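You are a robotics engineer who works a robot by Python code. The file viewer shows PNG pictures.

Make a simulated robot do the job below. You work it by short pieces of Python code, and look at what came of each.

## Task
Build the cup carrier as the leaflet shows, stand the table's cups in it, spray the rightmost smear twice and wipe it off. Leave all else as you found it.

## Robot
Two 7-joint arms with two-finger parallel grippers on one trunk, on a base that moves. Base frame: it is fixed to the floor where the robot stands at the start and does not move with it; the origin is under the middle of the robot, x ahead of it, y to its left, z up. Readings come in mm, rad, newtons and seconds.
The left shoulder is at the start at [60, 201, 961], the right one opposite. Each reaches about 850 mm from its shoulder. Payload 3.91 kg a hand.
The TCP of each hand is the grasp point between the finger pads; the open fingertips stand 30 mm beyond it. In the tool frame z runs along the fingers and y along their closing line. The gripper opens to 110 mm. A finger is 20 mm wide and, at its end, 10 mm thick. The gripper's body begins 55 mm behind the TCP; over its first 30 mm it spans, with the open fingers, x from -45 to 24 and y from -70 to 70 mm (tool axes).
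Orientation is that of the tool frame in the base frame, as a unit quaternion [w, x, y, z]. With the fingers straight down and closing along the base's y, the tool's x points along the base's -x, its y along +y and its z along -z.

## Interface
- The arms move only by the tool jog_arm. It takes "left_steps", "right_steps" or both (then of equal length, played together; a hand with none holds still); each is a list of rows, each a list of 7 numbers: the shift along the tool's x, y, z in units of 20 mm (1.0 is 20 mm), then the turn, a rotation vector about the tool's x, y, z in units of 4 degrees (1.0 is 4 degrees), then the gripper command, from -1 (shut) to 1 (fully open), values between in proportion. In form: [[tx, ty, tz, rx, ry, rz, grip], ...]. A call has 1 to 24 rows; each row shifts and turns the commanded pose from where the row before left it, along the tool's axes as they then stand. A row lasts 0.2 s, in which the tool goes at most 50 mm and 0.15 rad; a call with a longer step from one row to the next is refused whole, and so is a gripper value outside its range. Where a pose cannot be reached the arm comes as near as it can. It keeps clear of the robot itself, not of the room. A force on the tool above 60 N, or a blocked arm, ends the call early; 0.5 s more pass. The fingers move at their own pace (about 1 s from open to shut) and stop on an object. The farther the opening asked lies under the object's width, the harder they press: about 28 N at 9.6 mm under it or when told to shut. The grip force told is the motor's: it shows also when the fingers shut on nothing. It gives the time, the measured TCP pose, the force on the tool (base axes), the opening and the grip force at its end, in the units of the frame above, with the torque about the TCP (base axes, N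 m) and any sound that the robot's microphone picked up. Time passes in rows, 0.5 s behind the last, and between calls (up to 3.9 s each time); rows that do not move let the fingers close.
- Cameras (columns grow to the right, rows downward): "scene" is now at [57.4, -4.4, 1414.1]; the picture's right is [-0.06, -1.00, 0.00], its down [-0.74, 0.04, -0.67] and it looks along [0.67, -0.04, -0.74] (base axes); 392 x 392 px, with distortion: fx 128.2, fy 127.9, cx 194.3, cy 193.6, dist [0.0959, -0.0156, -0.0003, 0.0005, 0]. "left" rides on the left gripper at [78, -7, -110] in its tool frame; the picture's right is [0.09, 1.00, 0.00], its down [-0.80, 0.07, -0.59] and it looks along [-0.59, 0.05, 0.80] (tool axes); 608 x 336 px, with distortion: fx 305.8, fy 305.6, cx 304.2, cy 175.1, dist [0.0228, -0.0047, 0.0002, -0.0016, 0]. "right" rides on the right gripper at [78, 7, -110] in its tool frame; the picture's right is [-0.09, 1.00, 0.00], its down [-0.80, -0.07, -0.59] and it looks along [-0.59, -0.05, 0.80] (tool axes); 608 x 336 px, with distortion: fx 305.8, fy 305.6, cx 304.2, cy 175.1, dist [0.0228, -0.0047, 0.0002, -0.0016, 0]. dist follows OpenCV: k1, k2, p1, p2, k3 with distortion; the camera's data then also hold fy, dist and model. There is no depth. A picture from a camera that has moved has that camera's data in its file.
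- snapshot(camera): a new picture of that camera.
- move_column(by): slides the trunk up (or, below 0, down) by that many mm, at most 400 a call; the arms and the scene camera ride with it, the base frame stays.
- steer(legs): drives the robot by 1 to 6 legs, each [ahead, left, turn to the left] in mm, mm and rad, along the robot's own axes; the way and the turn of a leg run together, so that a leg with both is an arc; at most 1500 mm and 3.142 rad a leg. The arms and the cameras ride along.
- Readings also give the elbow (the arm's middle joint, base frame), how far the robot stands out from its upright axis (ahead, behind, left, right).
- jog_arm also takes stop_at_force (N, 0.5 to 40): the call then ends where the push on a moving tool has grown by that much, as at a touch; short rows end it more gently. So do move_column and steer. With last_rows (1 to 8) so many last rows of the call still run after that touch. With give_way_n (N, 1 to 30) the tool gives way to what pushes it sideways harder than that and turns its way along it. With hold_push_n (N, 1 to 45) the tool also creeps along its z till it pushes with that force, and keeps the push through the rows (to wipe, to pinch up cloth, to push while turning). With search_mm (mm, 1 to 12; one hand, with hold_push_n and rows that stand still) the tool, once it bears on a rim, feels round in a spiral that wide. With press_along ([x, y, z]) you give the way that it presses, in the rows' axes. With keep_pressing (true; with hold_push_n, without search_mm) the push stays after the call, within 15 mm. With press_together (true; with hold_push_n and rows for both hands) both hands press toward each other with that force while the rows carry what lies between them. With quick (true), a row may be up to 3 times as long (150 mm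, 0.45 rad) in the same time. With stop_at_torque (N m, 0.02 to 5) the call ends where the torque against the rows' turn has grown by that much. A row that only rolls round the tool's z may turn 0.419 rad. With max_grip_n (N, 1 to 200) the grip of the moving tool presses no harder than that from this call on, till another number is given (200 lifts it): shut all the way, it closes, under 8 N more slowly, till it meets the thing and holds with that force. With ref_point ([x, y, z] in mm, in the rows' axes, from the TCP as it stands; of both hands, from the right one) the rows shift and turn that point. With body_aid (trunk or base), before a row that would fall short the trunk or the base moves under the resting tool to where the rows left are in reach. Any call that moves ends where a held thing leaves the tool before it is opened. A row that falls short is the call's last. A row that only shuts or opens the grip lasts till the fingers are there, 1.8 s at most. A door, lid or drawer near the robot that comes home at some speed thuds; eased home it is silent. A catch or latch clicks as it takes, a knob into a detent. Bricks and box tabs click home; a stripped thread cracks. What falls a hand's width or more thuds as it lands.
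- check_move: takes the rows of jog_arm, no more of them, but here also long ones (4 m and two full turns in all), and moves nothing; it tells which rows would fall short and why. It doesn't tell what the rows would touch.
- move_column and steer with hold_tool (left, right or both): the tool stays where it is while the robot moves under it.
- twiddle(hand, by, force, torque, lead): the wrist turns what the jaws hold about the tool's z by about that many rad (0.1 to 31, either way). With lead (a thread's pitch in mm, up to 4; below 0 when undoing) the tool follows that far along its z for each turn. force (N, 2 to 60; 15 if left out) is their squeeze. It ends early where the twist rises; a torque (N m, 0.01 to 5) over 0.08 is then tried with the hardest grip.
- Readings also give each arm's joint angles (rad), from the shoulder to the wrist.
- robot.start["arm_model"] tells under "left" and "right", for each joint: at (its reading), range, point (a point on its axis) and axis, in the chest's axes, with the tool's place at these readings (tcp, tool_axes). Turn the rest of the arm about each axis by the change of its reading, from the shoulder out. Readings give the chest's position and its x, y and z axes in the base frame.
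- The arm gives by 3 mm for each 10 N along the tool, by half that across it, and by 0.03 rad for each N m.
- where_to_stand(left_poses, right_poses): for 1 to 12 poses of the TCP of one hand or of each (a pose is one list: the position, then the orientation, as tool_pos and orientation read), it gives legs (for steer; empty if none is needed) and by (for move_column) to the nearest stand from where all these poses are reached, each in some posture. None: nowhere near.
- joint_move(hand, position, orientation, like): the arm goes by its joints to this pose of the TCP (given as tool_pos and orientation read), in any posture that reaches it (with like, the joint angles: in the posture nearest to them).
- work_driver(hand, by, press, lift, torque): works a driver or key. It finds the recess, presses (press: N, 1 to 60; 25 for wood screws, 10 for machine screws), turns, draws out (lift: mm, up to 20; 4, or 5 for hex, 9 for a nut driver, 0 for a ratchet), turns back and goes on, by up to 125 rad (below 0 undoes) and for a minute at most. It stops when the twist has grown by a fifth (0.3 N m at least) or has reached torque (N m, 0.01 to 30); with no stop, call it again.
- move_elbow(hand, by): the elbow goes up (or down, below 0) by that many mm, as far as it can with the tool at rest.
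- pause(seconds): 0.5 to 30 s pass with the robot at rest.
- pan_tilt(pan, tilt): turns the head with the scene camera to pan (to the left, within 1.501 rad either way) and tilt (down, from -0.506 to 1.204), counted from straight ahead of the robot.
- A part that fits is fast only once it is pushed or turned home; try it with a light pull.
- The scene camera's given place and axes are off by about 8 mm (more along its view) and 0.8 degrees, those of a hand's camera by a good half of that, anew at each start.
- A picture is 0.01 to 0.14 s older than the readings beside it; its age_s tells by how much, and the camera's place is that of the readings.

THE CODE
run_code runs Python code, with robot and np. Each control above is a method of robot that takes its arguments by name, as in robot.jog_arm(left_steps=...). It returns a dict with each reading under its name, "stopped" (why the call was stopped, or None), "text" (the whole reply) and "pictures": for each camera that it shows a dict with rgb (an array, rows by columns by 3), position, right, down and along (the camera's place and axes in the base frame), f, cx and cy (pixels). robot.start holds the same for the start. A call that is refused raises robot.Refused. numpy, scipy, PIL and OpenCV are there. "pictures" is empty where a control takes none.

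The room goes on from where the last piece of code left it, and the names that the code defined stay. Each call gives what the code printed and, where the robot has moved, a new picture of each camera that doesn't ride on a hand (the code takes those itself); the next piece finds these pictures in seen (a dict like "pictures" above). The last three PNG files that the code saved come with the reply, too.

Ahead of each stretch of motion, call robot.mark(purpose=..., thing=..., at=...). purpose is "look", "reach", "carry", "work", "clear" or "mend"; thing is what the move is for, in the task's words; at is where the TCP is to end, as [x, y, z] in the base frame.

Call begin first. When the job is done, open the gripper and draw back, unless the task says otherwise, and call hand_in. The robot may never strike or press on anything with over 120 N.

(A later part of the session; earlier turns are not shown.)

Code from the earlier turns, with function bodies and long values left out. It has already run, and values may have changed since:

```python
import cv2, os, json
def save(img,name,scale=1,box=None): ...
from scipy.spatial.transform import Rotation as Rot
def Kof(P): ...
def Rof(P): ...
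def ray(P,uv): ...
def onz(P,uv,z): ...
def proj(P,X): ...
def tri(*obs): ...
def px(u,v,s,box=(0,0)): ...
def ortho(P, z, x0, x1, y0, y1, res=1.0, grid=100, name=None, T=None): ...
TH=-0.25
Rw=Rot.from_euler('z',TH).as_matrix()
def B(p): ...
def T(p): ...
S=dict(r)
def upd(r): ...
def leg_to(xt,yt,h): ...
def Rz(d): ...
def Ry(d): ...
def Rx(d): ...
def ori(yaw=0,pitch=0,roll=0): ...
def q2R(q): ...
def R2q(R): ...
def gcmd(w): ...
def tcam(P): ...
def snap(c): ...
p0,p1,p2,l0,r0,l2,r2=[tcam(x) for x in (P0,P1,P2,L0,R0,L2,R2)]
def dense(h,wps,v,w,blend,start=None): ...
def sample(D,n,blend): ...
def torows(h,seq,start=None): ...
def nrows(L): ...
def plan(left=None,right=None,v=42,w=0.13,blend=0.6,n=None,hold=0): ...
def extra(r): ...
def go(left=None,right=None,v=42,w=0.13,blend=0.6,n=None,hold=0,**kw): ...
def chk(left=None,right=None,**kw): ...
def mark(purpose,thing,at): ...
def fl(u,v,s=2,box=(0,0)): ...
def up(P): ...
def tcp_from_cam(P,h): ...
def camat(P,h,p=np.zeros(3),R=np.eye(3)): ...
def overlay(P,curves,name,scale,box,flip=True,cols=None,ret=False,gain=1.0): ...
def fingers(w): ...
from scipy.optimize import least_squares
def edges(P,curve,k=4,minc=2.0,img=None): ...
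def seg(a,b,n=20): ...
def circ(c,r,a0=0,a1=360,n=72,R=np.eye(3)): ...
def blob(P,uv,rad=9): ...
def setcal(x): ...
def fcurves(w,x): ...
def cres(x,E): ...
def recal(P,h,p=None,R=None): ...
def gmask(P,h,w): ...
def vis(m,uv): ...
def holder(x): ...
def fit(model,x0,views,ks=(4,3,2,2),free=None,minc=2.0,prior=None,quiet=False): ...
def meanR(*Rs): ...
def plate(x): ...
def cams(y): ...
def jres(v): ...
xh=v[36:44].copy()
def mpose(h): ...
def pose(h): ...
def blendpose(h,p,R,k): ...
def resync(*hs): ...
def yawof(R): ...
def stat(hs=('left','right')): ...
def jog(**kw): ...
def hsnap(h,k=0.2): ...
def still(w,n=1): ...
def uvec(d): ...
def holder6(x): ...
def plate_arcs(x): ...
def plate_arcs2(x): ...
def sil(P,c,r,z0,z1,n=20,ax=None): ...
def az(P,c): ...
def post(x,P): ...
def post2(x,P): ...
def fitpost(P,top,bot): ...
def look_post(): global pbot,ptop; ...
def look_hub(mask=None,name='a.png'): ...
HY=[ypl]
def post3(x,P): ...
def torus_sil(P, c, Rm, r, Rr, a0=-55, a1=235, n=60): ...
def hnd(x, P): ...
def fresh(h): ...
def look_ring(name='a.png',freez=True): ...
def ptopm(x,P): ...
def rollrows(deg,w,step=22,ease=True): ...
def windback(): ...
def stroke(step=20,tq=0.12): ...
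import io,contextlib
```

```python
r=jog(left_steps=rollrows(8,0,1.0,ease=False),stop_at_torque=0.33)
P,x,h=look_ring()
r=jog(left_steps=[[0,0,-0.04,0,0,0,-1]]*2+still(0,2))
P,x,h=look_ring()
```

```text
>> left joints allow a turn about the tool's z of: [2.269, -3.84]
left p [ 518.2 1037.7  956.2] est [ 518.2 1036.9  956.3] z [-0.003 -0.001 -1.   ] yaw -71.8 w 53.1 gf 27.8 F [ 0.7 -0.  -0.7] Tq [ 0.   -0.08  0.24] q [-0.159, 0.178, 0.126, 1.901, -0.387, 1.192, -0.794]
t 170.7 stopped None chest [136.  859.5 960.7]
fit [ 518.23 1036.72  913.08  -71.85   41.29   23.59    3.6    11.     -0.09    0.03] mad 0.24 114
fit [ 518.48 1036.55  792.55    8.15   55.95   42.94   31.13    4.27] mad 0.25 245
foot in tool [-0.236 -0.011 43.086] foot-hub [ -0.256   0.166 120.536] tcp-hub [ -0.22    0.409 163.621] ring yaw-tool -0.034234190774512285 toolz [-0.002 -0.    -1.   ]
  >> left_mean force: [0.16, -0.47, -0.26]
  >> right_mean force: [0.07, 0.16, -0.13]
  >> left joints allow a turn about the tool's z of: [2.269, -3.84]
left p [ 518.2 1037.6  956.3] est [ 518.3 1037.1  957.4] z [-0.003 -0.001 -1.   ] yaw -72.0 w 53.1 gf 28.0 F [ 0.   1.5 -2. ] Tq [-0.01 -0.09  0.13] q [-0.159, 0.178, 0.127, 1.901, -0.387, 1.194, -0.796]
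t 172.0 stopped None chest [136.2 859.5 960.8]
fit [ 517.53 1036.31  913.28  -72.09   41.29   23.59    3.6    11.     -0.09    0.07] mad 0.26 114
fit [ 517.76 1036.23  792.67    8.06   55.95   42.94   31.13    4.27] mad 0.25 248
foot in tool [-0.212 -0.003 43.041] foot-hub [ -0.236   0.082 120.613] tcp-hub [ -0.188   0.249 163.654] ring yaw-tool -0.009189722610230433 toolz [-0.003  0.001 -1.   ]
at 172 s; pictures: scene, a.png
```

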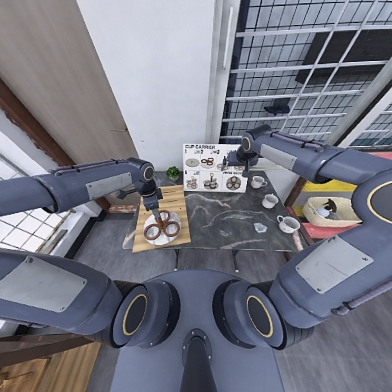

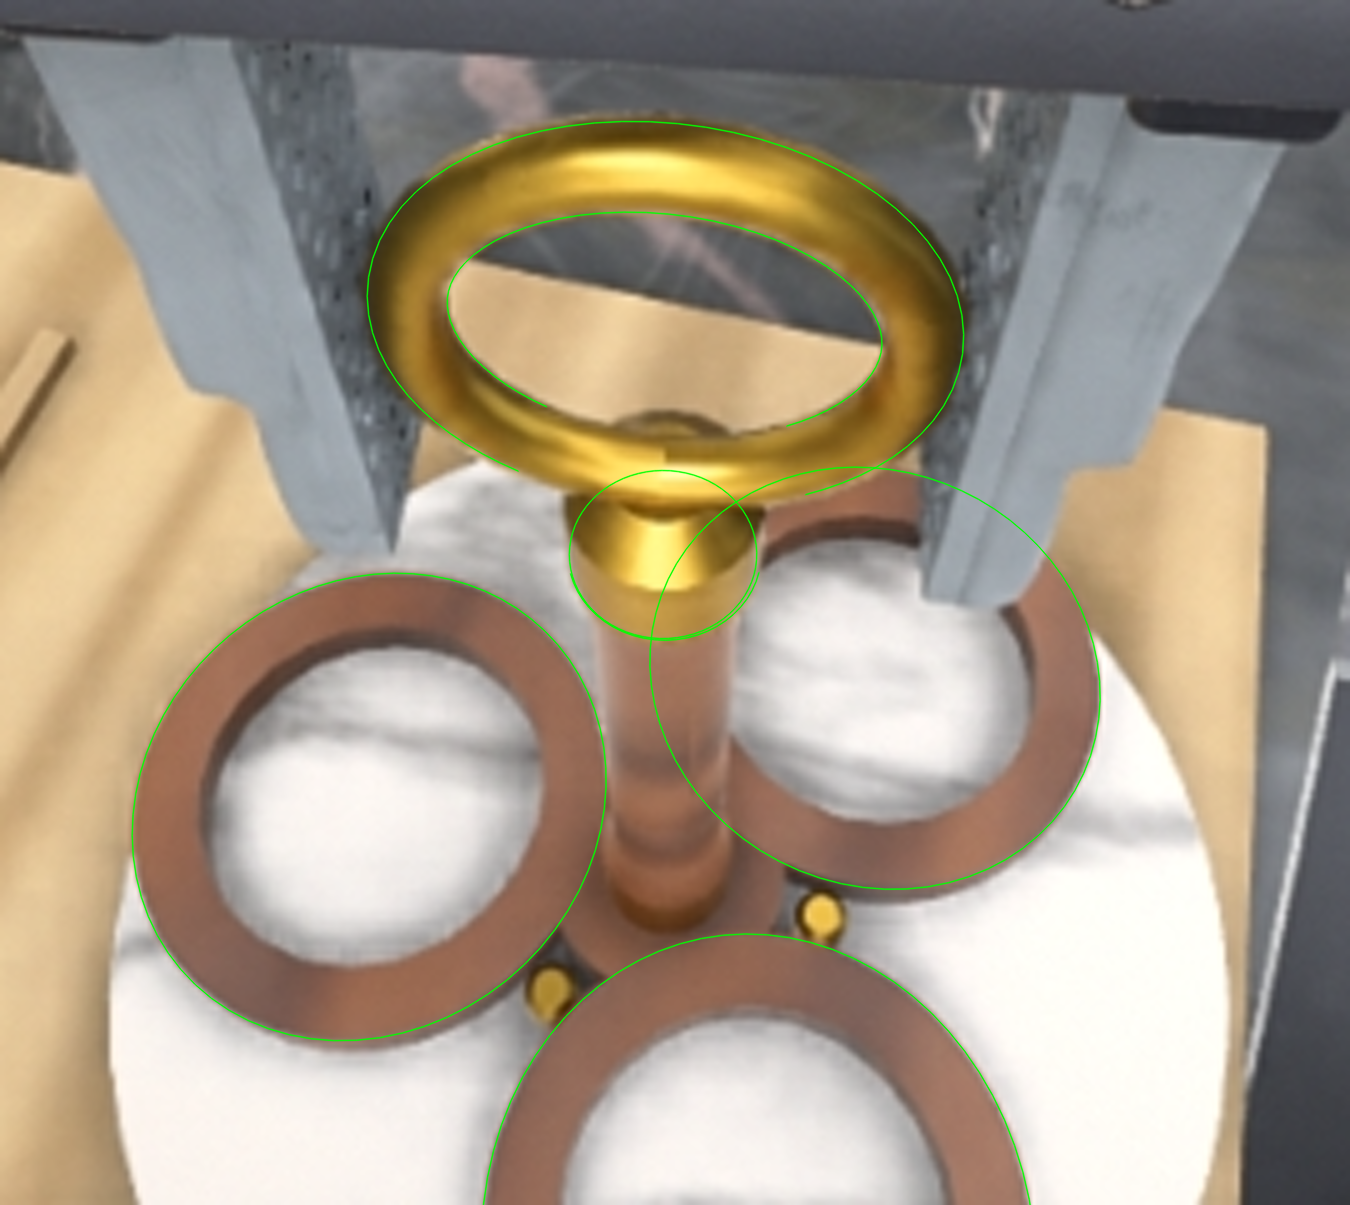

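```python
r=jog(left_steps=[[0,0,-0.04,0,0,0,-1]]*2+still(0,2))
P,x,h=look_ring();HUB=h.copy()
p4=snap('scene');r4=fresh('right')
save(p4['rgb'],'b.png',12,(225,160,320,255));save(up(r4),'c.png',5,(400,190,608,336))
```

```text
>> left_mean force: [-0.18, -0.04, -9.01]
  >> right_mean force: [-0.16, 0.29, -0.09]
  >> left joints allow a turn about the tool's z of: [2.269, -3.84]
left p [ 517.4 1036.3  957.1] est [ 517.5 1036.4  957.7] z [-0.004  0.    -1.   ] yaw -72.1 w 53.1 gf 28.2 F [-0.4 -0.  -9. ] Tq [ 0.01 -0.03 -0.07] q [-0.161, 0.178, 0.129, 1.897, -0.386, 1.199, -0.796]
t 172.9 stopped None chest [136.5 859.7 960.7]
fit [ 517.57 1035.56  914.6   -72.14   41.29   23.59    3.6    11.     -0.12    0.05] mad 0.26 113
fit [ 517.52 1035.4   793.61    7.94   55.95   42.94   31.13    4.27] mad 0.25 247
foot in tool [-0.188  0.002 42.878] foot-hub [  0.045   0.159 120.983] tcp-hub [  0.187   0.302 163.861] ring yaw-tool 0.06833976453880553 toolz [-0.005  0.001 -1.   ]
at 173 s; pictures: scene, a.png, b.png, c.png
```

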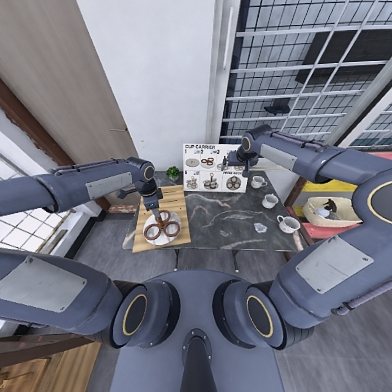

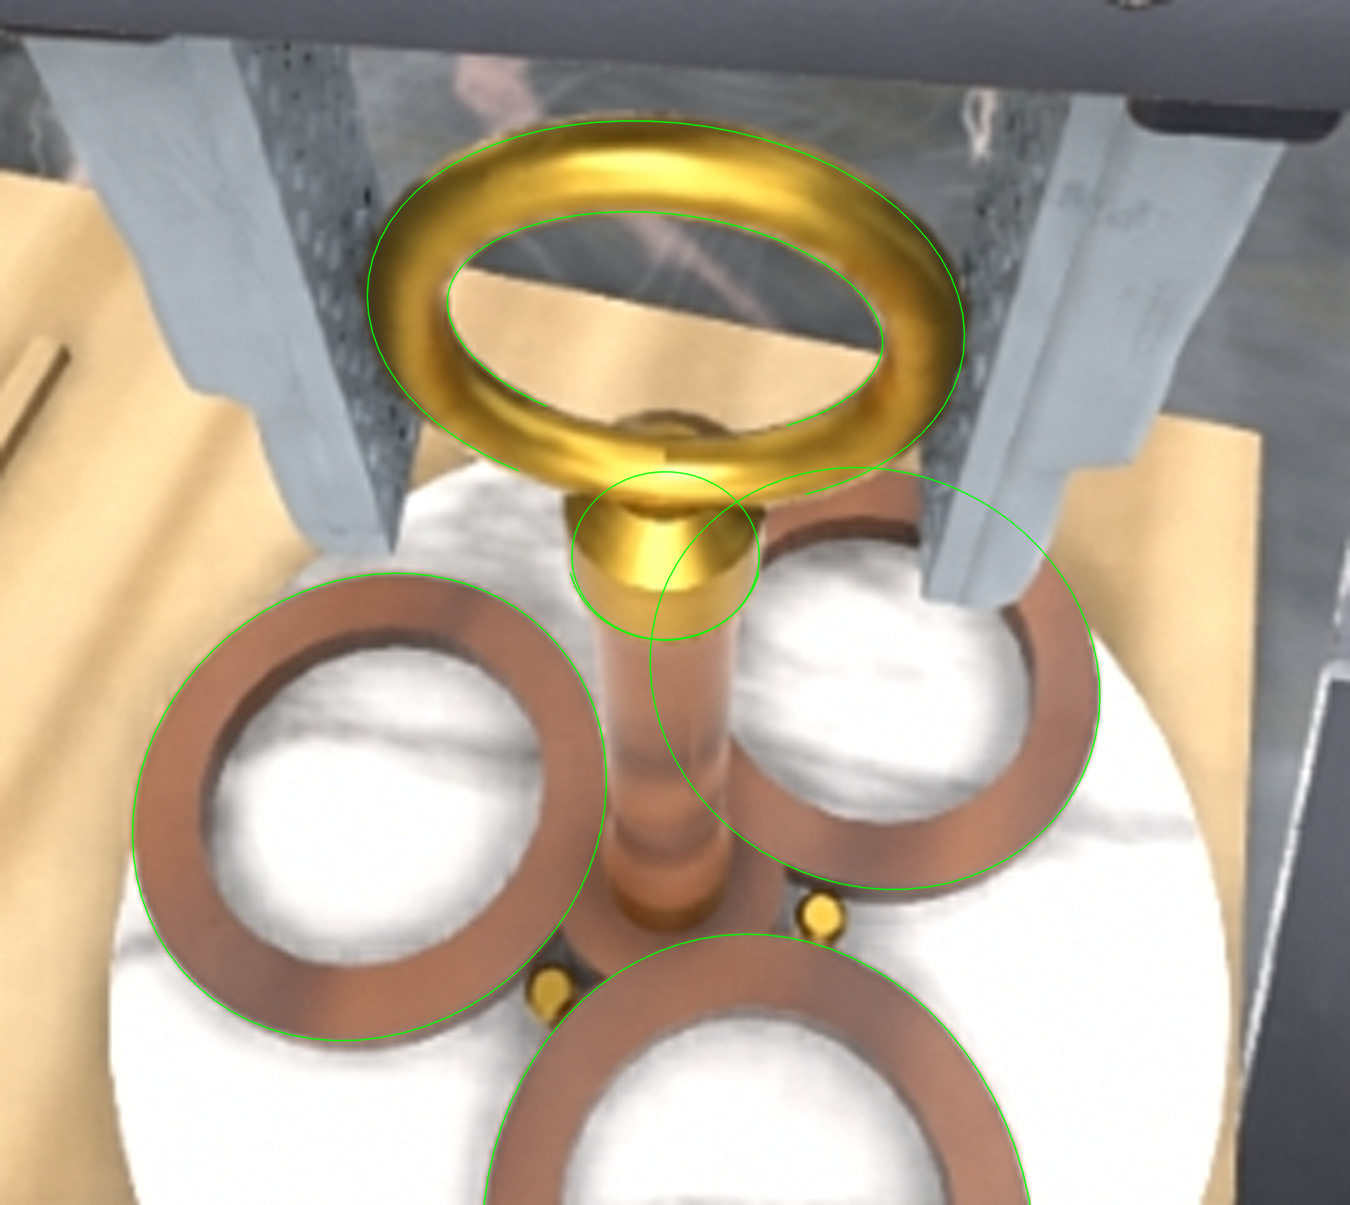

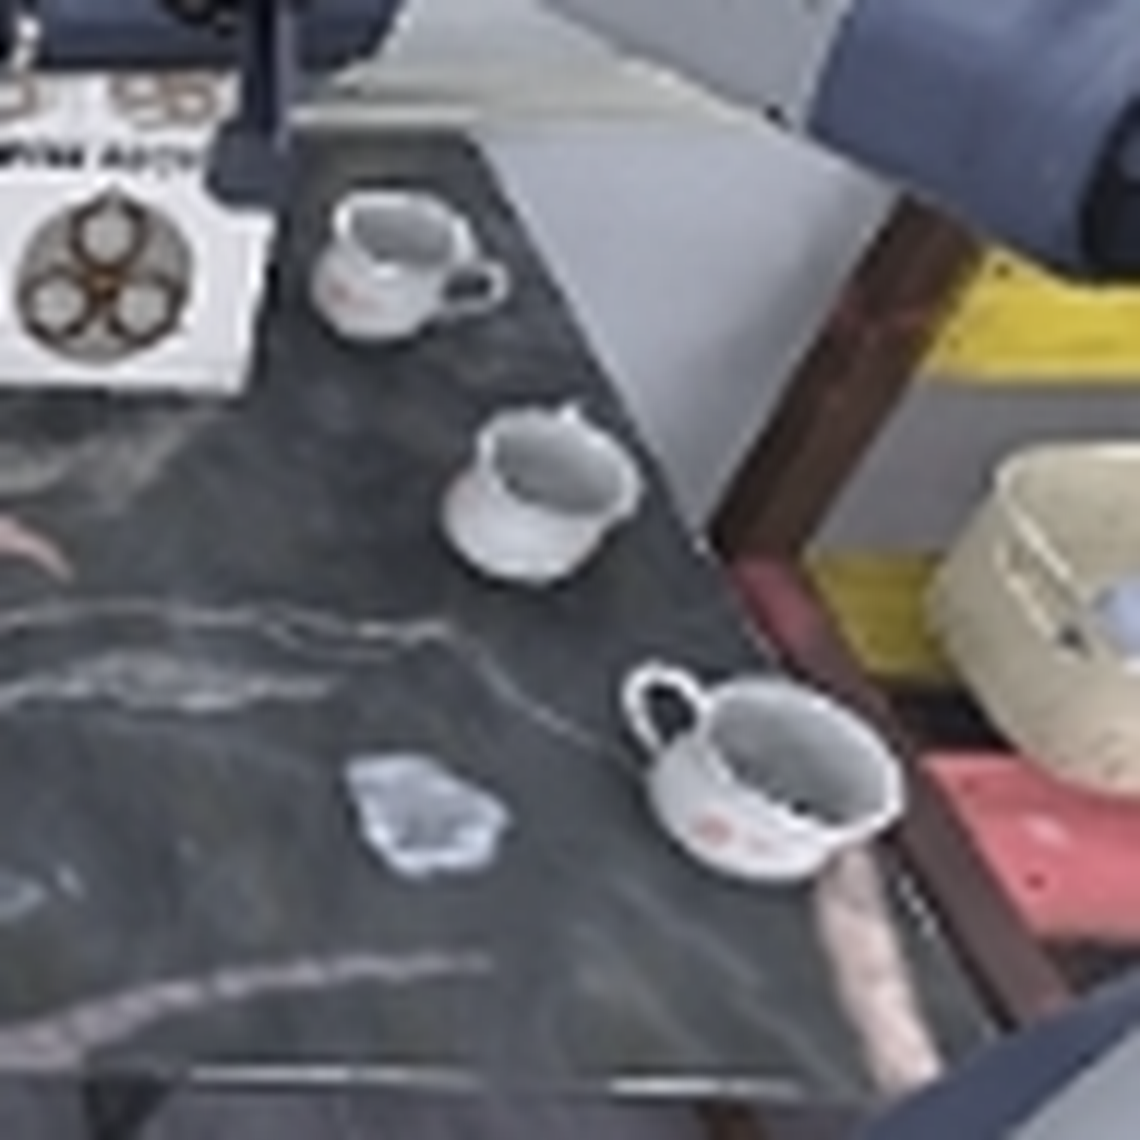

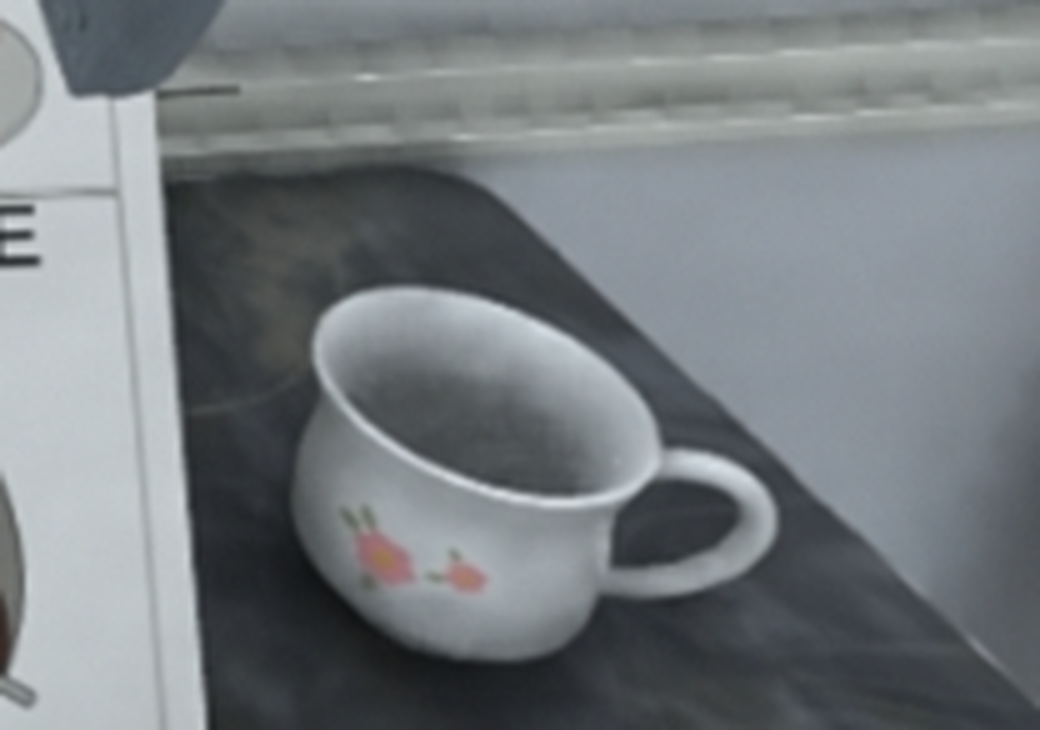

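```python
r=jog(left_steps=[[0,0,0.05,0,0,0,-1]]*3)
print(T(S['left_wrist_force']))
if T(S['left_wrist_force'])[2]>-5:
    p,R=pose('left');mark('clear','cup carrier',[450,1300,1020])
    jog(left_steps=still(80))
    P,x,h=look_ring();HUB=h.copy()
    go(left=[(p+[0,0,75],None,None,32),([450,1300,1020],ori(-20),110)],blend=0.5)
cr2=recal(r2,'right');cr3=r4
save(up(r2),'a.png',8,(480,220,608,336));save(up(r2),'b.png',10,(380,260,470,336))
```

```text
>> left joints allow a turn about the tool's z of: [2.269, -3.84]
left p [ 518.  1036.5  955. ] est [ 517.8 1035.9  954.6] z [-0.001 -0.002 -1.   ] yaw -72.1 w 53.1 gf 28.1 F [-0.6 -2.2 -0.4] Tq [-0.    0.01 -0.02] q [-0.159, 0.18, 0.127, 1.901, -0.387, 1.192, -0.798]
t 173.7 stopped None chest [136.2 859.5 960.9]
[-0.571 -2.21  -0.4  ]
  >> left_mean force: [-0.47, -0.58, -1.8]
  >> right_mean force: [-0.11, -0.02, 0.04]
  >> left joints allow a turn about the tool's z of: [2.269, -3.84]
left p [ 517.8 1037.5  954.9] est [ 517.8 1036.3  954.7] z [-0.001 -0.002 -1.   ] yaw -72.1 w 80.0 gf 0.0 F [0.8 0.1 0.5] Tq [ 0.01  0.01 -0.01] q [-0.157, 0.18, 0.127, 1.901, -0.387, 1.19, -0.799]
t 175.3 stopped None chest [136.  859.5 960.8]
fit [ 517.32 1036.77  914.89  -72.09   41.29   23.59    3.6    11.      0.01   -0.53] mad 0.42 136
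fit [ 518.13 1036.07  792.77    7.9    55.95   42.94   31.13    4.27] mad 0.25 272
foot in tool [-0.298 -0.316 40.737] foot-hub [ -0.807   0.698 122.11 ] tcp-hub [ -0.507   1.072 162.847] ring yaw-tool 0.09022586271400712 toolz [-0.002  0.    -1.   ]
  >> left joints allow a turn about the tool's z of: [2.269, -3.665]
left p [ 451.  1299.9 1018.9] est [ 450.3 1300.  1019.7] z [-0.    -0.002 -1.   ] yaw -20.3 w 108.0 gf 0.0 F [ 0.   0.2 -0.4] Tq [ 0.02 -0.01  0.03] q [0.206, -0.082, -0.267, 1.67, -0.333, 1.395, -0.787]
t 177.8 stopped None chest [135.7 859.9 960.8]
at 178 s; pictures: scene, a.png, b.png
```

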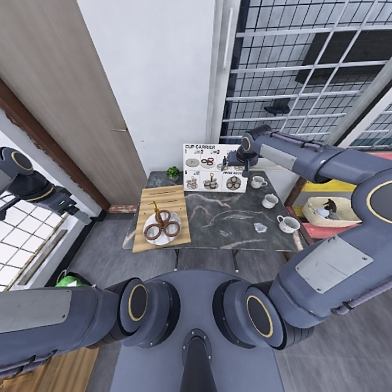

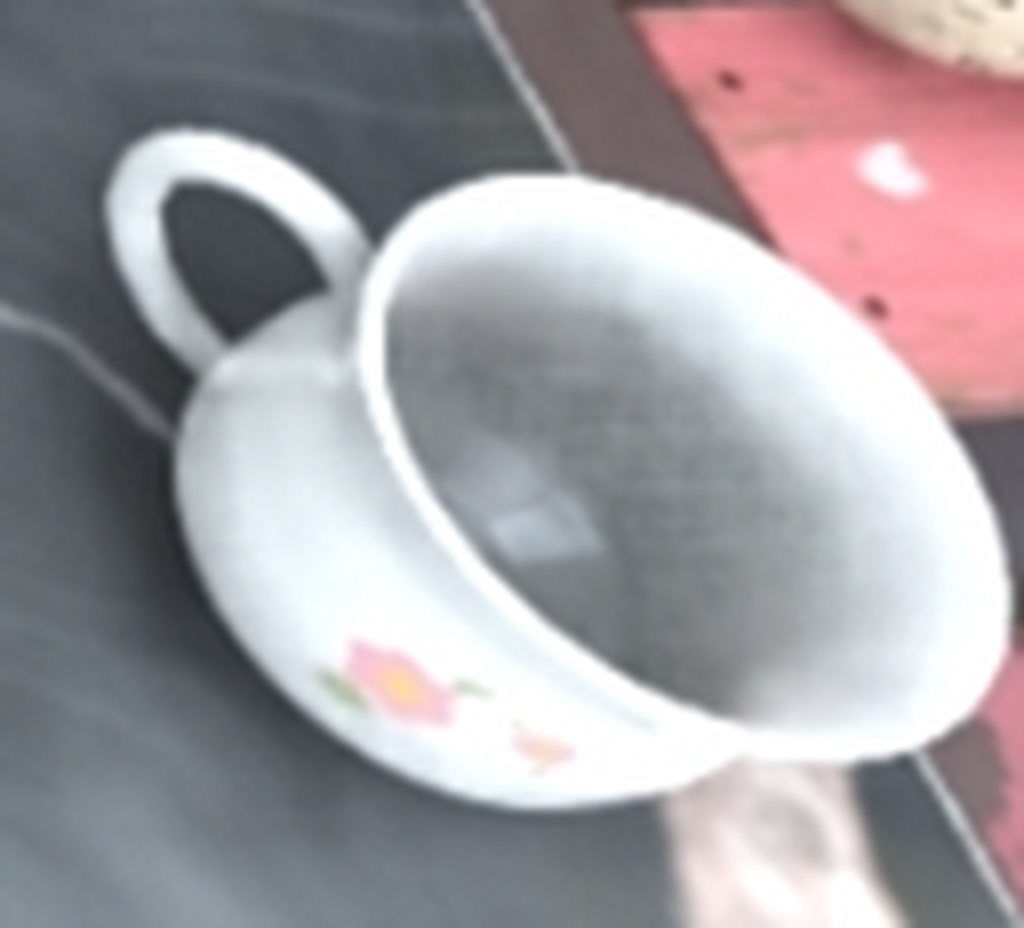

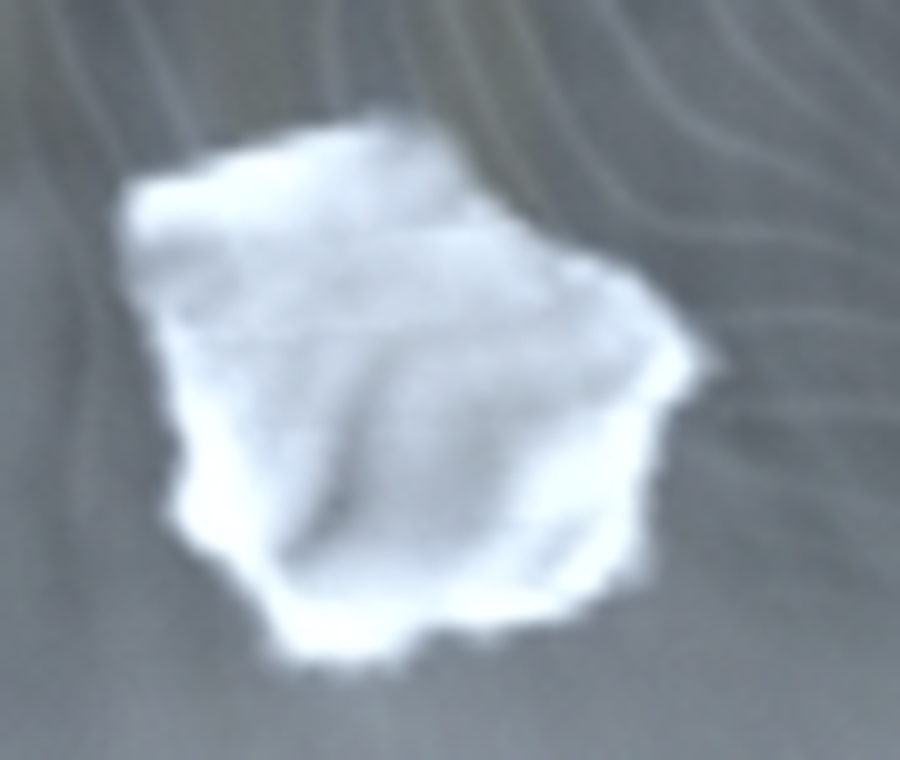

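```python
def circfit(pts):
    A=np.c_[2*pts[:,:2],np.ones(len(pts))];s=np.linalg.lstsq(A,(pts[:,:2]**2).sum(1),rcond=None)[0];return np.array([s[0],s[1],pts[0,2],np.sqrt(s[2]+s[0]**2+s[1]**2)])
b4=(225,160)
rim1=[fl(*a,8,(480,220)) for a in [(358,350),(420,205),(540,175),(800,270),(1010,580),(950,725),(820,762),(560,665),(420,505)]]
rim3=[fl(*a,5,(400,190)) for a in [(313,345),(400,286),(560,335),(661,450),(575,506),(430,468)]]
for z in (820,825,830):
    print(circfit(np.array([onz(cr2,u,z) for u in rim1])),circfit(np.array([onz(cr3,u,z) for u in rim3])))
c1=circfit(np.array([onz(cr2,u,825) for u in rim1]));c3_=circfit(np.array([onz(cr3,u,825) for u in rim3]))
print(tri((cr2,proj(cr2,c1[:3])[0]),(p4,px(800,762,12,b4)),(p0,px(876,594,7,(25,110)))))
print(tri((cr3,proj(cr3,c3_[:3])[0]),(p4,px(402,230,12,b4)),(p0,px(952,381,7,(25,110)))))
print(tri((p4,px(558,464,12,b4)),(p0,px(908,478,7,(25,110)))))
print('handle1',tri((cr2,fl(135,175,8,(480,220))),(p4,px(637,682,12,b4))),onz(cr2,fl(135,175,8,(480,220)),805))
print('handle2',tri((p4,px(572,408,12,b4)),(p0,px(955,462,7,(25,110)))))
print('handle3',tri((cr3,fl(760,515,5,(400,190))),(p0,px(990,420,7,(25,110)))),onz(cr3,fl(760,515,5,(400,190)),805))
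print('smear corner',tri((cr2,fl(125,185,10,(380,260))),(p4,px(348,767,12,b4)),(p0,px(763,597,7,(25,110)))))
RINGS={k:HUB[:3]+xh[4]*uvec(HUB[3]+a) for k,a in (('A',0),('B',120),('C',240))};print(RINGS)
def P7(p,R): return [float(a) for a in list(B(p))+R2q(Rw@R)]
ps=[P7([575,378,808],ori(-170)),P7([728,380,808],ori(155)),P7([826,399,808],ori(60)),P7([826,399,900],ori(60))]
for k,a in (('A',0),('B',120),('C',240)):
    q=RINGS[k]+48*uvec(HUB[3]+a)
    for z in (828,950): ps.append(P7([q[0],q[1],z],ori(HUB[3]+a+180)))
print(robot.where_to_stand(right_poses=ps)['text'])
```

```text
[513.957 377.496 820.     35.534] [839.315 426.921 820.     35.138]
[512.866 381.706 825.     34.977] [834.478 431.276 825.     34.506]
[511.775 385.916 830.     34.42 ] [829.641 435.631 830.     33.874]
(array([516.978, 378.181, 820.907]), [3.2, 2.1, 4.0])
(array([838.813, 428.561, 820.436]), [1.0, 2.5, 2.4])
(array([673.032, 411.621, 820.588]), [0.6, 0.6])
handle1 (array([553.534, 426.848, 819.855]), [0.1, 0.1]) [558.611 416.732 805.   ]
handle2 (array([718.077, 382.378, 809.465]), [1.0, 1.0])
handle3 (array([808.334, 376.836, 800.313]), [4.5, 4.5]) [810.141 377.556 805.   ]
smear corner (array([547.588, 525.114, 751.225]), [5.2, 0.9, 4.4])
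{'A': array([ 573.545, 1043.765,  792.775]), 'B': array([ 483.757, 1080.216,  792.775]), 'C': array([497.083, 984.232, 792.775])}
legs: [[75.0, -75.0, 0.0], [0.0, 0.0, 0.524]]
by: 100.0
at 178 s; pictures: scene
```

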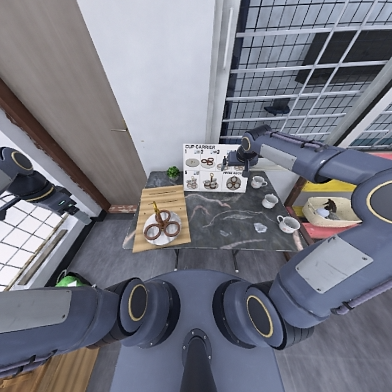

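```python
AM=robot.start['arm_model']
def fk(h,q):
    a=AM[h];R=np.eye(3);t=np.zeros(3);pts=[]
    for i in range(7):
        p=np.array(a['point'][i]);ax=np.array(a['axis'][i]);ax=ax/np.linalg.norm(ax);pts.append(R@p+t)
        Ri=Rot.from_rotvec(ax*(q[i]-a['at'][i])).as_matrix();t=R@(p-Ri@p)+t;R=R@Ri
    return R@np.array(a['tcp'])+t,R@np.array(a['tool_axes']).T,np.array(pts)
def chest(): return T(S['chest position']),Rw.T@np.array(S['chest axes']).T
cp,cR=chest()
for h in ('left','right'):
    p,R,_=fk(h,S[h+'_joint angles']);print(cR@p+cp,mpose(h)[0])
def ik(h,p,R,ch=None,q0=None,reg=0.02):
    cp,cR=ch if ch is not None else chest();pl=cR.T@(np.array(p,float)-cp);Rl=cR.T@R
    rg=np.array(AM[h]['range']);q0=np.clip(np.array(q0 if q0 is not None else S[h+'_joint angles']),rg[:,0]+0.06,rg[:,1]-0.06)
    def f(q):
        a,b,_=fk(h,q);return np.r_[(a-pl)/10,Rot.from_matrix(b.T@Rl).as_rotvec()*20,reg*(q-q0)*[1,1,1,1,1,1,.2]]
    o=least_squares(f,q0,bounds=(rg[:,0]+0.05,rg[:,1]-0.05),max_nfev=60)
    return o.x,np.linalg.norm(o.fun[:3])*10,np.degrees(np.linalg.norm(o.fun[3:6])/20),fk(h,o.x)[2][3]@cR.T+cp
CUP={1:(np.array([514,378.]),43),2:(np.array([673,411.]),-33),3:(np.array([839,428.]),-121)}
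def cuptcp(c,a,z): return np.r_[c[:2],z]+48*uvec(a)
seq=[(cuptcp(*CUP[1],808),43-180),(cuptcp(RINGS['B'],128,950),-52),(cuptcp(RINGS['B'],128,828),-52),(cuptcp(*CUP[2],808),147),(cuptcp(RINGS['A'],8,880),188),(cuptcp(RINGS['A'],8,828),188),(cuptcp(*CUP[3],808),59),(cuptcp(RINGS['C'],248,828),68)]
for st in ([185,770,1010,0],[175,770,1010,10]):
    ch=(np.array(st[:3],float),Rz(st[3]));print(st)
    for p,y in seq:
        q0=np.array([-0.1,0.6,0,1.3,-0.4,1.1,np.radians(18-y)]);q,e,er,el=ik('right',p,ori(y),ch,q0);print(p.round(),y,q.round(2),round(e,1),round(er,1),el.round())
```

```text
[ 449.039 1299.032 1019.808] [ 451.022 1299.895 1018.9  ]
[ 690.296  661.956 1039.858] [ 692.614  662.552 1038.9  ]
[185, 770, 1010, 0]
[549. 411. 808.] -137 [ 0.26  0.46 -0.22  2.03 -0.43  0.54  2.29] 0.0 0.0 [ 390.  427. 1281.]
[ 454. 1118.  950.] -52 [-1.13  1.32  0.26  0.74 -0.36  1.45  2.25] 0.0 0.0 [ 385.  816. 1192.]
[ 454. 1118.  828.] -52 [-1.08  1.45  0.25  0.87 -0.42  1.19  2.29] 0.0 0.0 [ 401.  833. 1149.]
[713. 385. 808.] 147 [ 0.28  0.79 -0.11  1.37 -0.32  0.89 -2.73] 0.0 0.0 [ 475.  424. 1210.]
[ 621. 1050.  880.] 188 [-0.85  1.42  0.16  0.64 -0.38  1.38 -2.25] 0.0 0.0 [ 464.  788. 1144.]
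[ 621. 1050.  828.] 188 [-0.83  1.49  0.16  0.68 -0.4   1.28 -2.24] 0.0 0.0 [ 471.  792. 1123.]
[814. 387. 808.] 59 [ 0.27  1.08 -0.05  0.8  -0.32  1.18 -1.21] 0.0 0.0 [ 531.  439. 1133.]
[479. 940. 828.] 68 [-0.79  1.05  0.27  1.65 -0.59  0.85  0.26] 0.0 0.0 [ 450.  707. 1239.]
[175, 770, 1010, 10]
[549. 411. 808.] -137 [ 0.42  0.38 -0.32  2.08 -0.33  0.49  2.14] 0.0 0.0 [ 407.  448. 1288.]
[ 454. 1118.  950.] -52 [-0.98  1.21  0.24  0.9  -0.39  1.39  2.32] 0.0 0.0 [ 406.  815. 1212.]
[ 454. 1118.  828.] -52 [-0.93  1.36  0.23  1.01 -0.45  1.13  2.37] 0.0 0.0 [ 423.  838. 1167.]
[713. 385. 808.] 147 [ 0.45  0.69 -0.17  1.45 -0.25  0.83 -2.81] 0.0 0.0 [ 490.  441. 1223.]
[ 621. 1050.  880.] 188 [-0.68  1.28  0.19  0.85 -0.45  1.29 -2.17] 0.0 0.0 [ 489.  781. 1170.]
[ 621. 1050.  828.] 188 [-0.67  1.35  0.15  0.89 -0.44  1.19 -2.16] 0.0 0.0 [ 494.  790. 1150.]
[814. 387. 808.] 59 [ 0.45  0.95 -0.09  0.94 -0.26  1.1  -1.25] 0.0 0.0 [ 543.  448. 1154.]
[479. 940. 828.] 68 [-0.67  0.97  0.23  1.75 -0.61  0.8   0.33] 0.0 0.0 [ 466.  715. 1249.]
at 178 s; pictures: none, as the robot has not moved
```

```python
g=cuptcp(*CUP[1],885)
mark('reach','near cup',g)
leg=leg_to(178,770,TH+np.radians(4));print(leg)
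r=upd(robot.steer(legs=[leg]));resync('left','right');extra(r);stat()
wp=[([600,470,960],ori(-75,5),60),(g,ori(-137),44)]
c=chk(right=wp,w=0.14)
if 'every row' in c['text']: go(right=wp,w=0.14,hold=1)
```

```text
[42.13799153768493, -86.51930371274189, 0.07681317007977317]
left p [ 460.6 1237.1 1019. ] est [ 460.6 1237.1 1019. ] z [ 0.002 -0.    -1.   ] yaw -16.1 w 108.0 gf 0.1 F [ 0.4 -0.4  0.1] Tq [ 0.   -0.01  0.03] q [0.206, -0.084, -0.265, 1.67, -0.337, 1.395, -0.787]
right p [ 749.7  620.6 1040.5] est [ 749.7  620.6 1040.5] z [ 0.486  0.03  -0.874] yaw 4.2 w 109.8 gf 0.1 F [ 0.  -0.2 -1.2] Tq [0. 0. 0.] q [-0.195, 0.325, 0.056, 1.508, -0.557, 0.935, 0.398]
t 179.3 stopped None chest [179.7 776.4 960.4]
20 rows: every row is in reach
  >> right joints allow a turn about the tool's z of: [0.873, -5.236]
right p [546.4 409.7 884.8] est [548.4 410.5 885. ] z [-0.005  0.004 -1.   ] yaw -136.9 w 42.9 gf 0.1 F [ 0.   0.  -0.1] Tq [ 0.01 -0.02  0.  ] q [0.033, 0.124, -0.443, 1.958, -0.319, 0.939, 2.161]
t 184.5 stopped None chest [178.6 775.5 961.5]
at 184 s; pictures: scene
```

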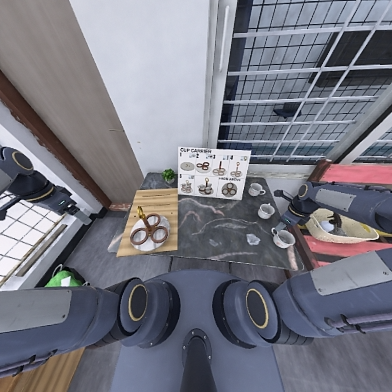

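```python
r5=fresh('right');p5=snap('scene')
overlay(r5,[circ([514,378,821],35.3)],'a.png',2.5,(0,0,608,336))
```

```text
at 184 s; pictures: a.png
```

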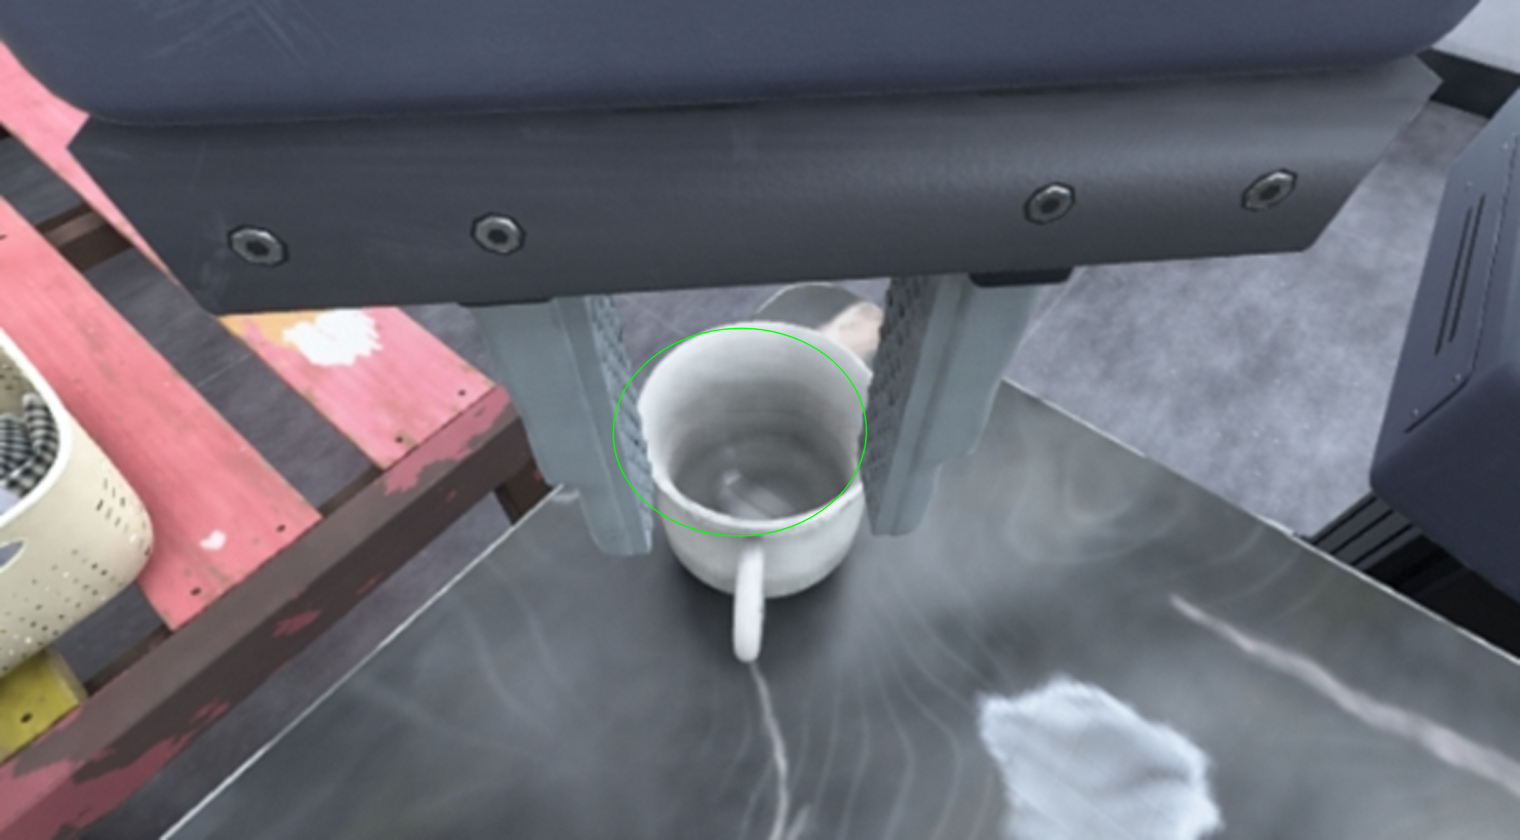

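```python
def ncc_z(Pa,Pb,box,zs):
    out=[]
    for z in zs:
        a=ortho(Pa,z,*box,0.5,grid=0).mean(2).astype('f4');b=ortho(Pb,z,box[0]-10,box[1]+10,box[2]-10,box[3]+10,0.5,grid=0).mean(2).astype('f4')
        m=cv2.matchTemplate(b,a,cv2.TM_CCOEFF_NORMED);i,j=np.unravel_index(m.argmax(),m.shape);print(z,round(float(m.max()),3),(20-i)*.5,(20-j)*.5)
ncc_z(r5,cr2,(490,540,460,520),[752,755,758,761,764])
def rimm(x): return [circ(x[:3],x[3],n=90)]
mr44=gmask(r5,'right',43);mr110=gmask(r5,'right',110)
cc=circfit(np.array([onz(r5,fl(*a,2.5),823) for a in [(640,400),(680,345),(765,321),(850,350),(845,503),(760,533),(680,508)]]))
a=fit(rimm,cc,[(r5,mr44)],free=[0,1,3],ks=(2,1.5));b=fit(rimm,circfit(np.array([onz(cr2,u,823) for u in rim1])),[(cr2,mr110)],free=[0,1,3],ks=(2,1.5))
print(tri((r5,proj(r5,a[:3])[0]),(cr2,proj(cr2,b[:3])[0])))
def onplane(P,uv,p0,n):
    o,d=ray(P,uv);return o+d*np.dot(p0-o,n)/np.dot(d,n)
C1,_=tri((r5,proj(r5,a[:3])[0]),(cr2,proj(cr2,b[:3])[0]));C1=onz(r5,proj(r5,a[:3])[0],C1[2]);C1b=onz(cr2,proj(cr2,b[:3])[0],C1[2]);print(C1,C1b)
tip=onz(r5,fl(747,660,2.5),C1[2]-17);a1=np.degrees(np.arctan2(*(tip-C1)[[1,0]]));print(tip,a1,np.linalg.norm((tip-C1)[:2]))
for u in [(370,240),(290,170),(190,128),(125,150),(105,210),(130,290),(200,375)]:
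    q=onplane(cr2,fl(*u,8,(480,220)),C1b,uvec(a1+90))-C1b;print(round(q@uvec(a1),1),round(q[2],1))
save(up(r5),'a.png',7,(240,115,370,280))
```

```text
752 0.422 10.0 -5.5
755 0.422 10.0 -3.0
758 0.425 10.0 1.5
761 0.442 0.5 -0.5
764 0.467 -1.0 1.0
fit [509.44 382.2  823.    35.38] mad 0.09 51
fit [513.36 380.01 823.    35.16] mad 0.09 69
(array([512.281, 384.347, 828.044]), [0.1, 0.1])
[512.33  384.416 828.044] [512.262 384.262 828.044]
[561.972 419.36  811.044] 35.1423339419762 60.707884808177766
35.1 -3.2
46.5 -1.6
57.2 -7.2
59.7 -19.8
55.4 -33.7
45.5 -45.1
31.8 -50.7
at 184 s; pictures: a.png
```

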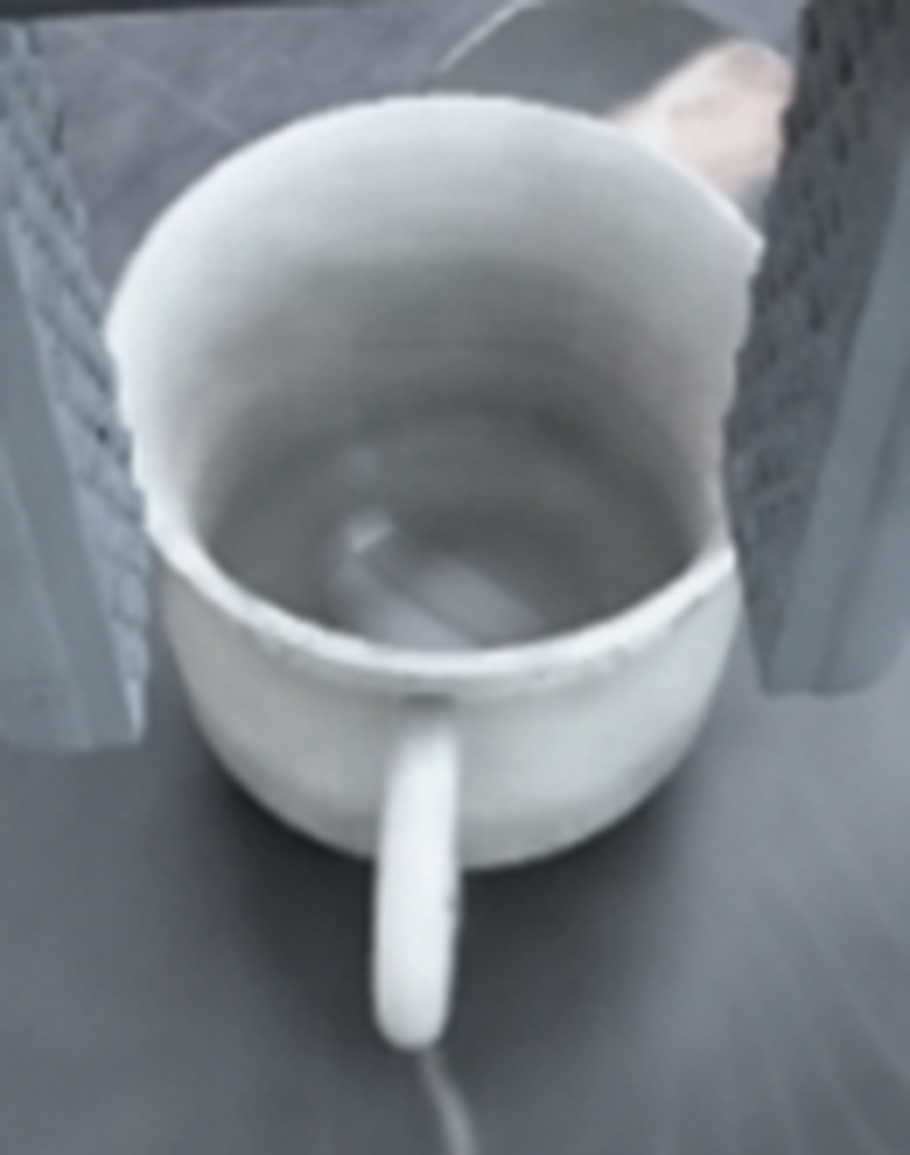

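```python
from scipy.interpolate import splprep,splev
HC=np.array([(33,-7),(40,-5),(46.5,-5),(54,-9.5),(56.5,-19.5),(52.7,-32),(43.7,-42.5),(33,-47)]);tck,_=splprep(HC.T,s=0);HCs=np.array(splev(np.linspace(0.08,0.42,16),tck)).T
def cupm(x,P):
    # rim centre, handle direction, tilts
    Rr=Rz(x[3])@Rot.from_rotvec([x[4],x[5],0],degrees=True).as_matrix();c=np.array(x[:3])
    C=c+np.outer(HCs[:,0],Rr[:,0])+np.outer(HCs[:,1],Rr[:,2]);t=np.gradient(C,axis=0);s=np.cross(t,C-P['position']);s/=np.linalg.norm(s,axis=1)[:,None]
    return [circ(c,34.55,n=90,R=Rr),C+3.2*s,C-3.2*s]
x1=fit(cupm,[*C1,a1,0,0],[(r5,mr44)],free=[0,1,3],ks=(2.5,2,1.5))
def cupgrip(x): return np.r_[x[:2],808.]+48.5*uvec(x[3]),ori(x[3]+180)
g,Rg=cupgrip(x1);print(g)
mark('reach','near cup',g)
go(right=[(g+[0,0,52],Rg,40),(g,Rg,32)],v=22,hold=1)
r6=fresh('right');x1b=fit(cupm,x1,[(r6,gmask(r6,'right',32))],free=[0,1],ks=(6,3,2))
print(r6['tR'].T@(x1b[:3]-r6['tp']))
overlay(r6,cupm(x1b,r6),'a.png',4,(150,95,460,336))
```

```text
fit [512.16 384.54 828.04  34.58   0.     0.  ] mad 0.25 82
[552.093 412.067 808.   ]
  >> right joints allow a turn about the tool's z of: [1.92, -5.934]
right p [553.3 409.7 806.5] est [552.4 411.5 807.6] z [ 0.001 -0.002 -1.   ] yaw -145.9 w 32.0 gf 0.1 F [-0.8  0.2 -0.1] Tq [ 0.01 -0.01 -0.01] q [0.105, 0.325, -0.469, 2.016, -0.255, 0.663, 2.262]
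t 185.8 stopped None chest [178.9 775.6 961.5]
fit [513.68 384.04 828.04  34.58   0.     0.  ] mad 0.27 32
[-47.6    -0.826 -20.955]
at 186 s; pictures: scene, a.png
```

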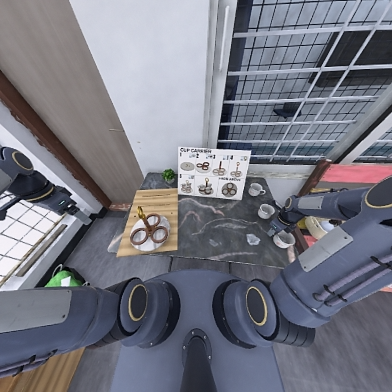

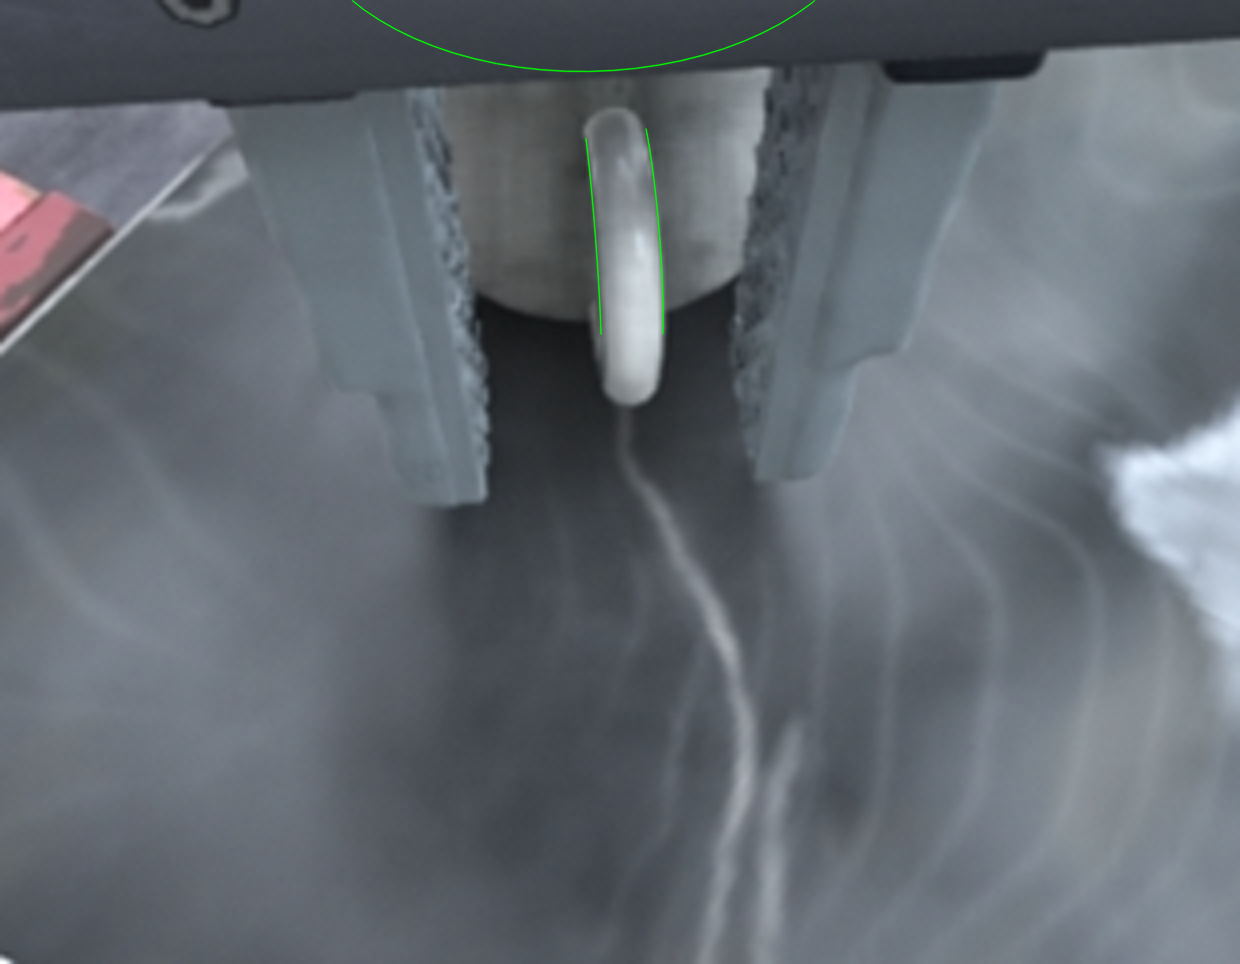

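```python
jog(right_steps=still(0))
r7=fresh('right')
aB=HUB[3]+120;tB=np.r_[RINGS['B'][:2],828.]+48*uvec(aB)
mark('carry','near cup',tB)
p,R=pose('right');go(right=[(p+[0,0,45],R,0)],v=18,hold=2)
r8=fresh('right')
save(np.vstack([up(r7)[95:270,130:480],up(r8)[95:270,130:480]]),'a.png',3.5)
wpR=[([500,560,935],ori(-128)),([430,800,950],ori(-97)),([400,1060,950],ori(-62)),([430,1135,935],ori(aB-180)),(tB+[0,0,24],ori(aB-180),None,28)]
wpL=[([400,1420,1010],ori(0),110,70),([400.1,1420,1010],None,None,0.05)]
chk(right=wpR,left=wpL);
```

```text
>> left_mean force: [0.21, -0.13, 0.05]
  >> right_mean force: [0.13, -0.03, -0.07]
  >> right joints allow a turn about the tool's z of: [1.92, -5.934]
right p [554.5 410.1 807. ] est [553.8 410.1 807.1] z [ 0.001 -0.002 -1.   ] yaw -145.9 w 5.8 gf 28.4 F [0.  1.  0.2] Tq [0.   0.02 0.01] q [0.105, 0.325, -0.469, 2.016, -0.255, 0.667, 2.262]
t 186.8 stopped None chest [178.8 775.5 961.5]
  >> left_mean force: [-0.04, -0.14, -0.44]
  >> right_mean force: [-0.25, -0.14, -0.33]
  >> right joints allow a turn about the tool's z of: [1.92, -5.411]
right p [554.9 413.6 850.5] est [554.3 411.1 852.1] z [ 0.003 -0.001 -1.   ] yaw -145.9 w 5.8 gf 28.4 F [ 0.5  0.2 -1.8] Tq [ 0.05 -0.02  0.  ] q [0.035, 0.218, -0.476, 1.981, -0.288, 0.813, 2.302]
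t 188.2 stopped None chest [178.8 775.5 961.5]
23 rows: every row is in reach
at 188 s; pictures: scene, a.png
```

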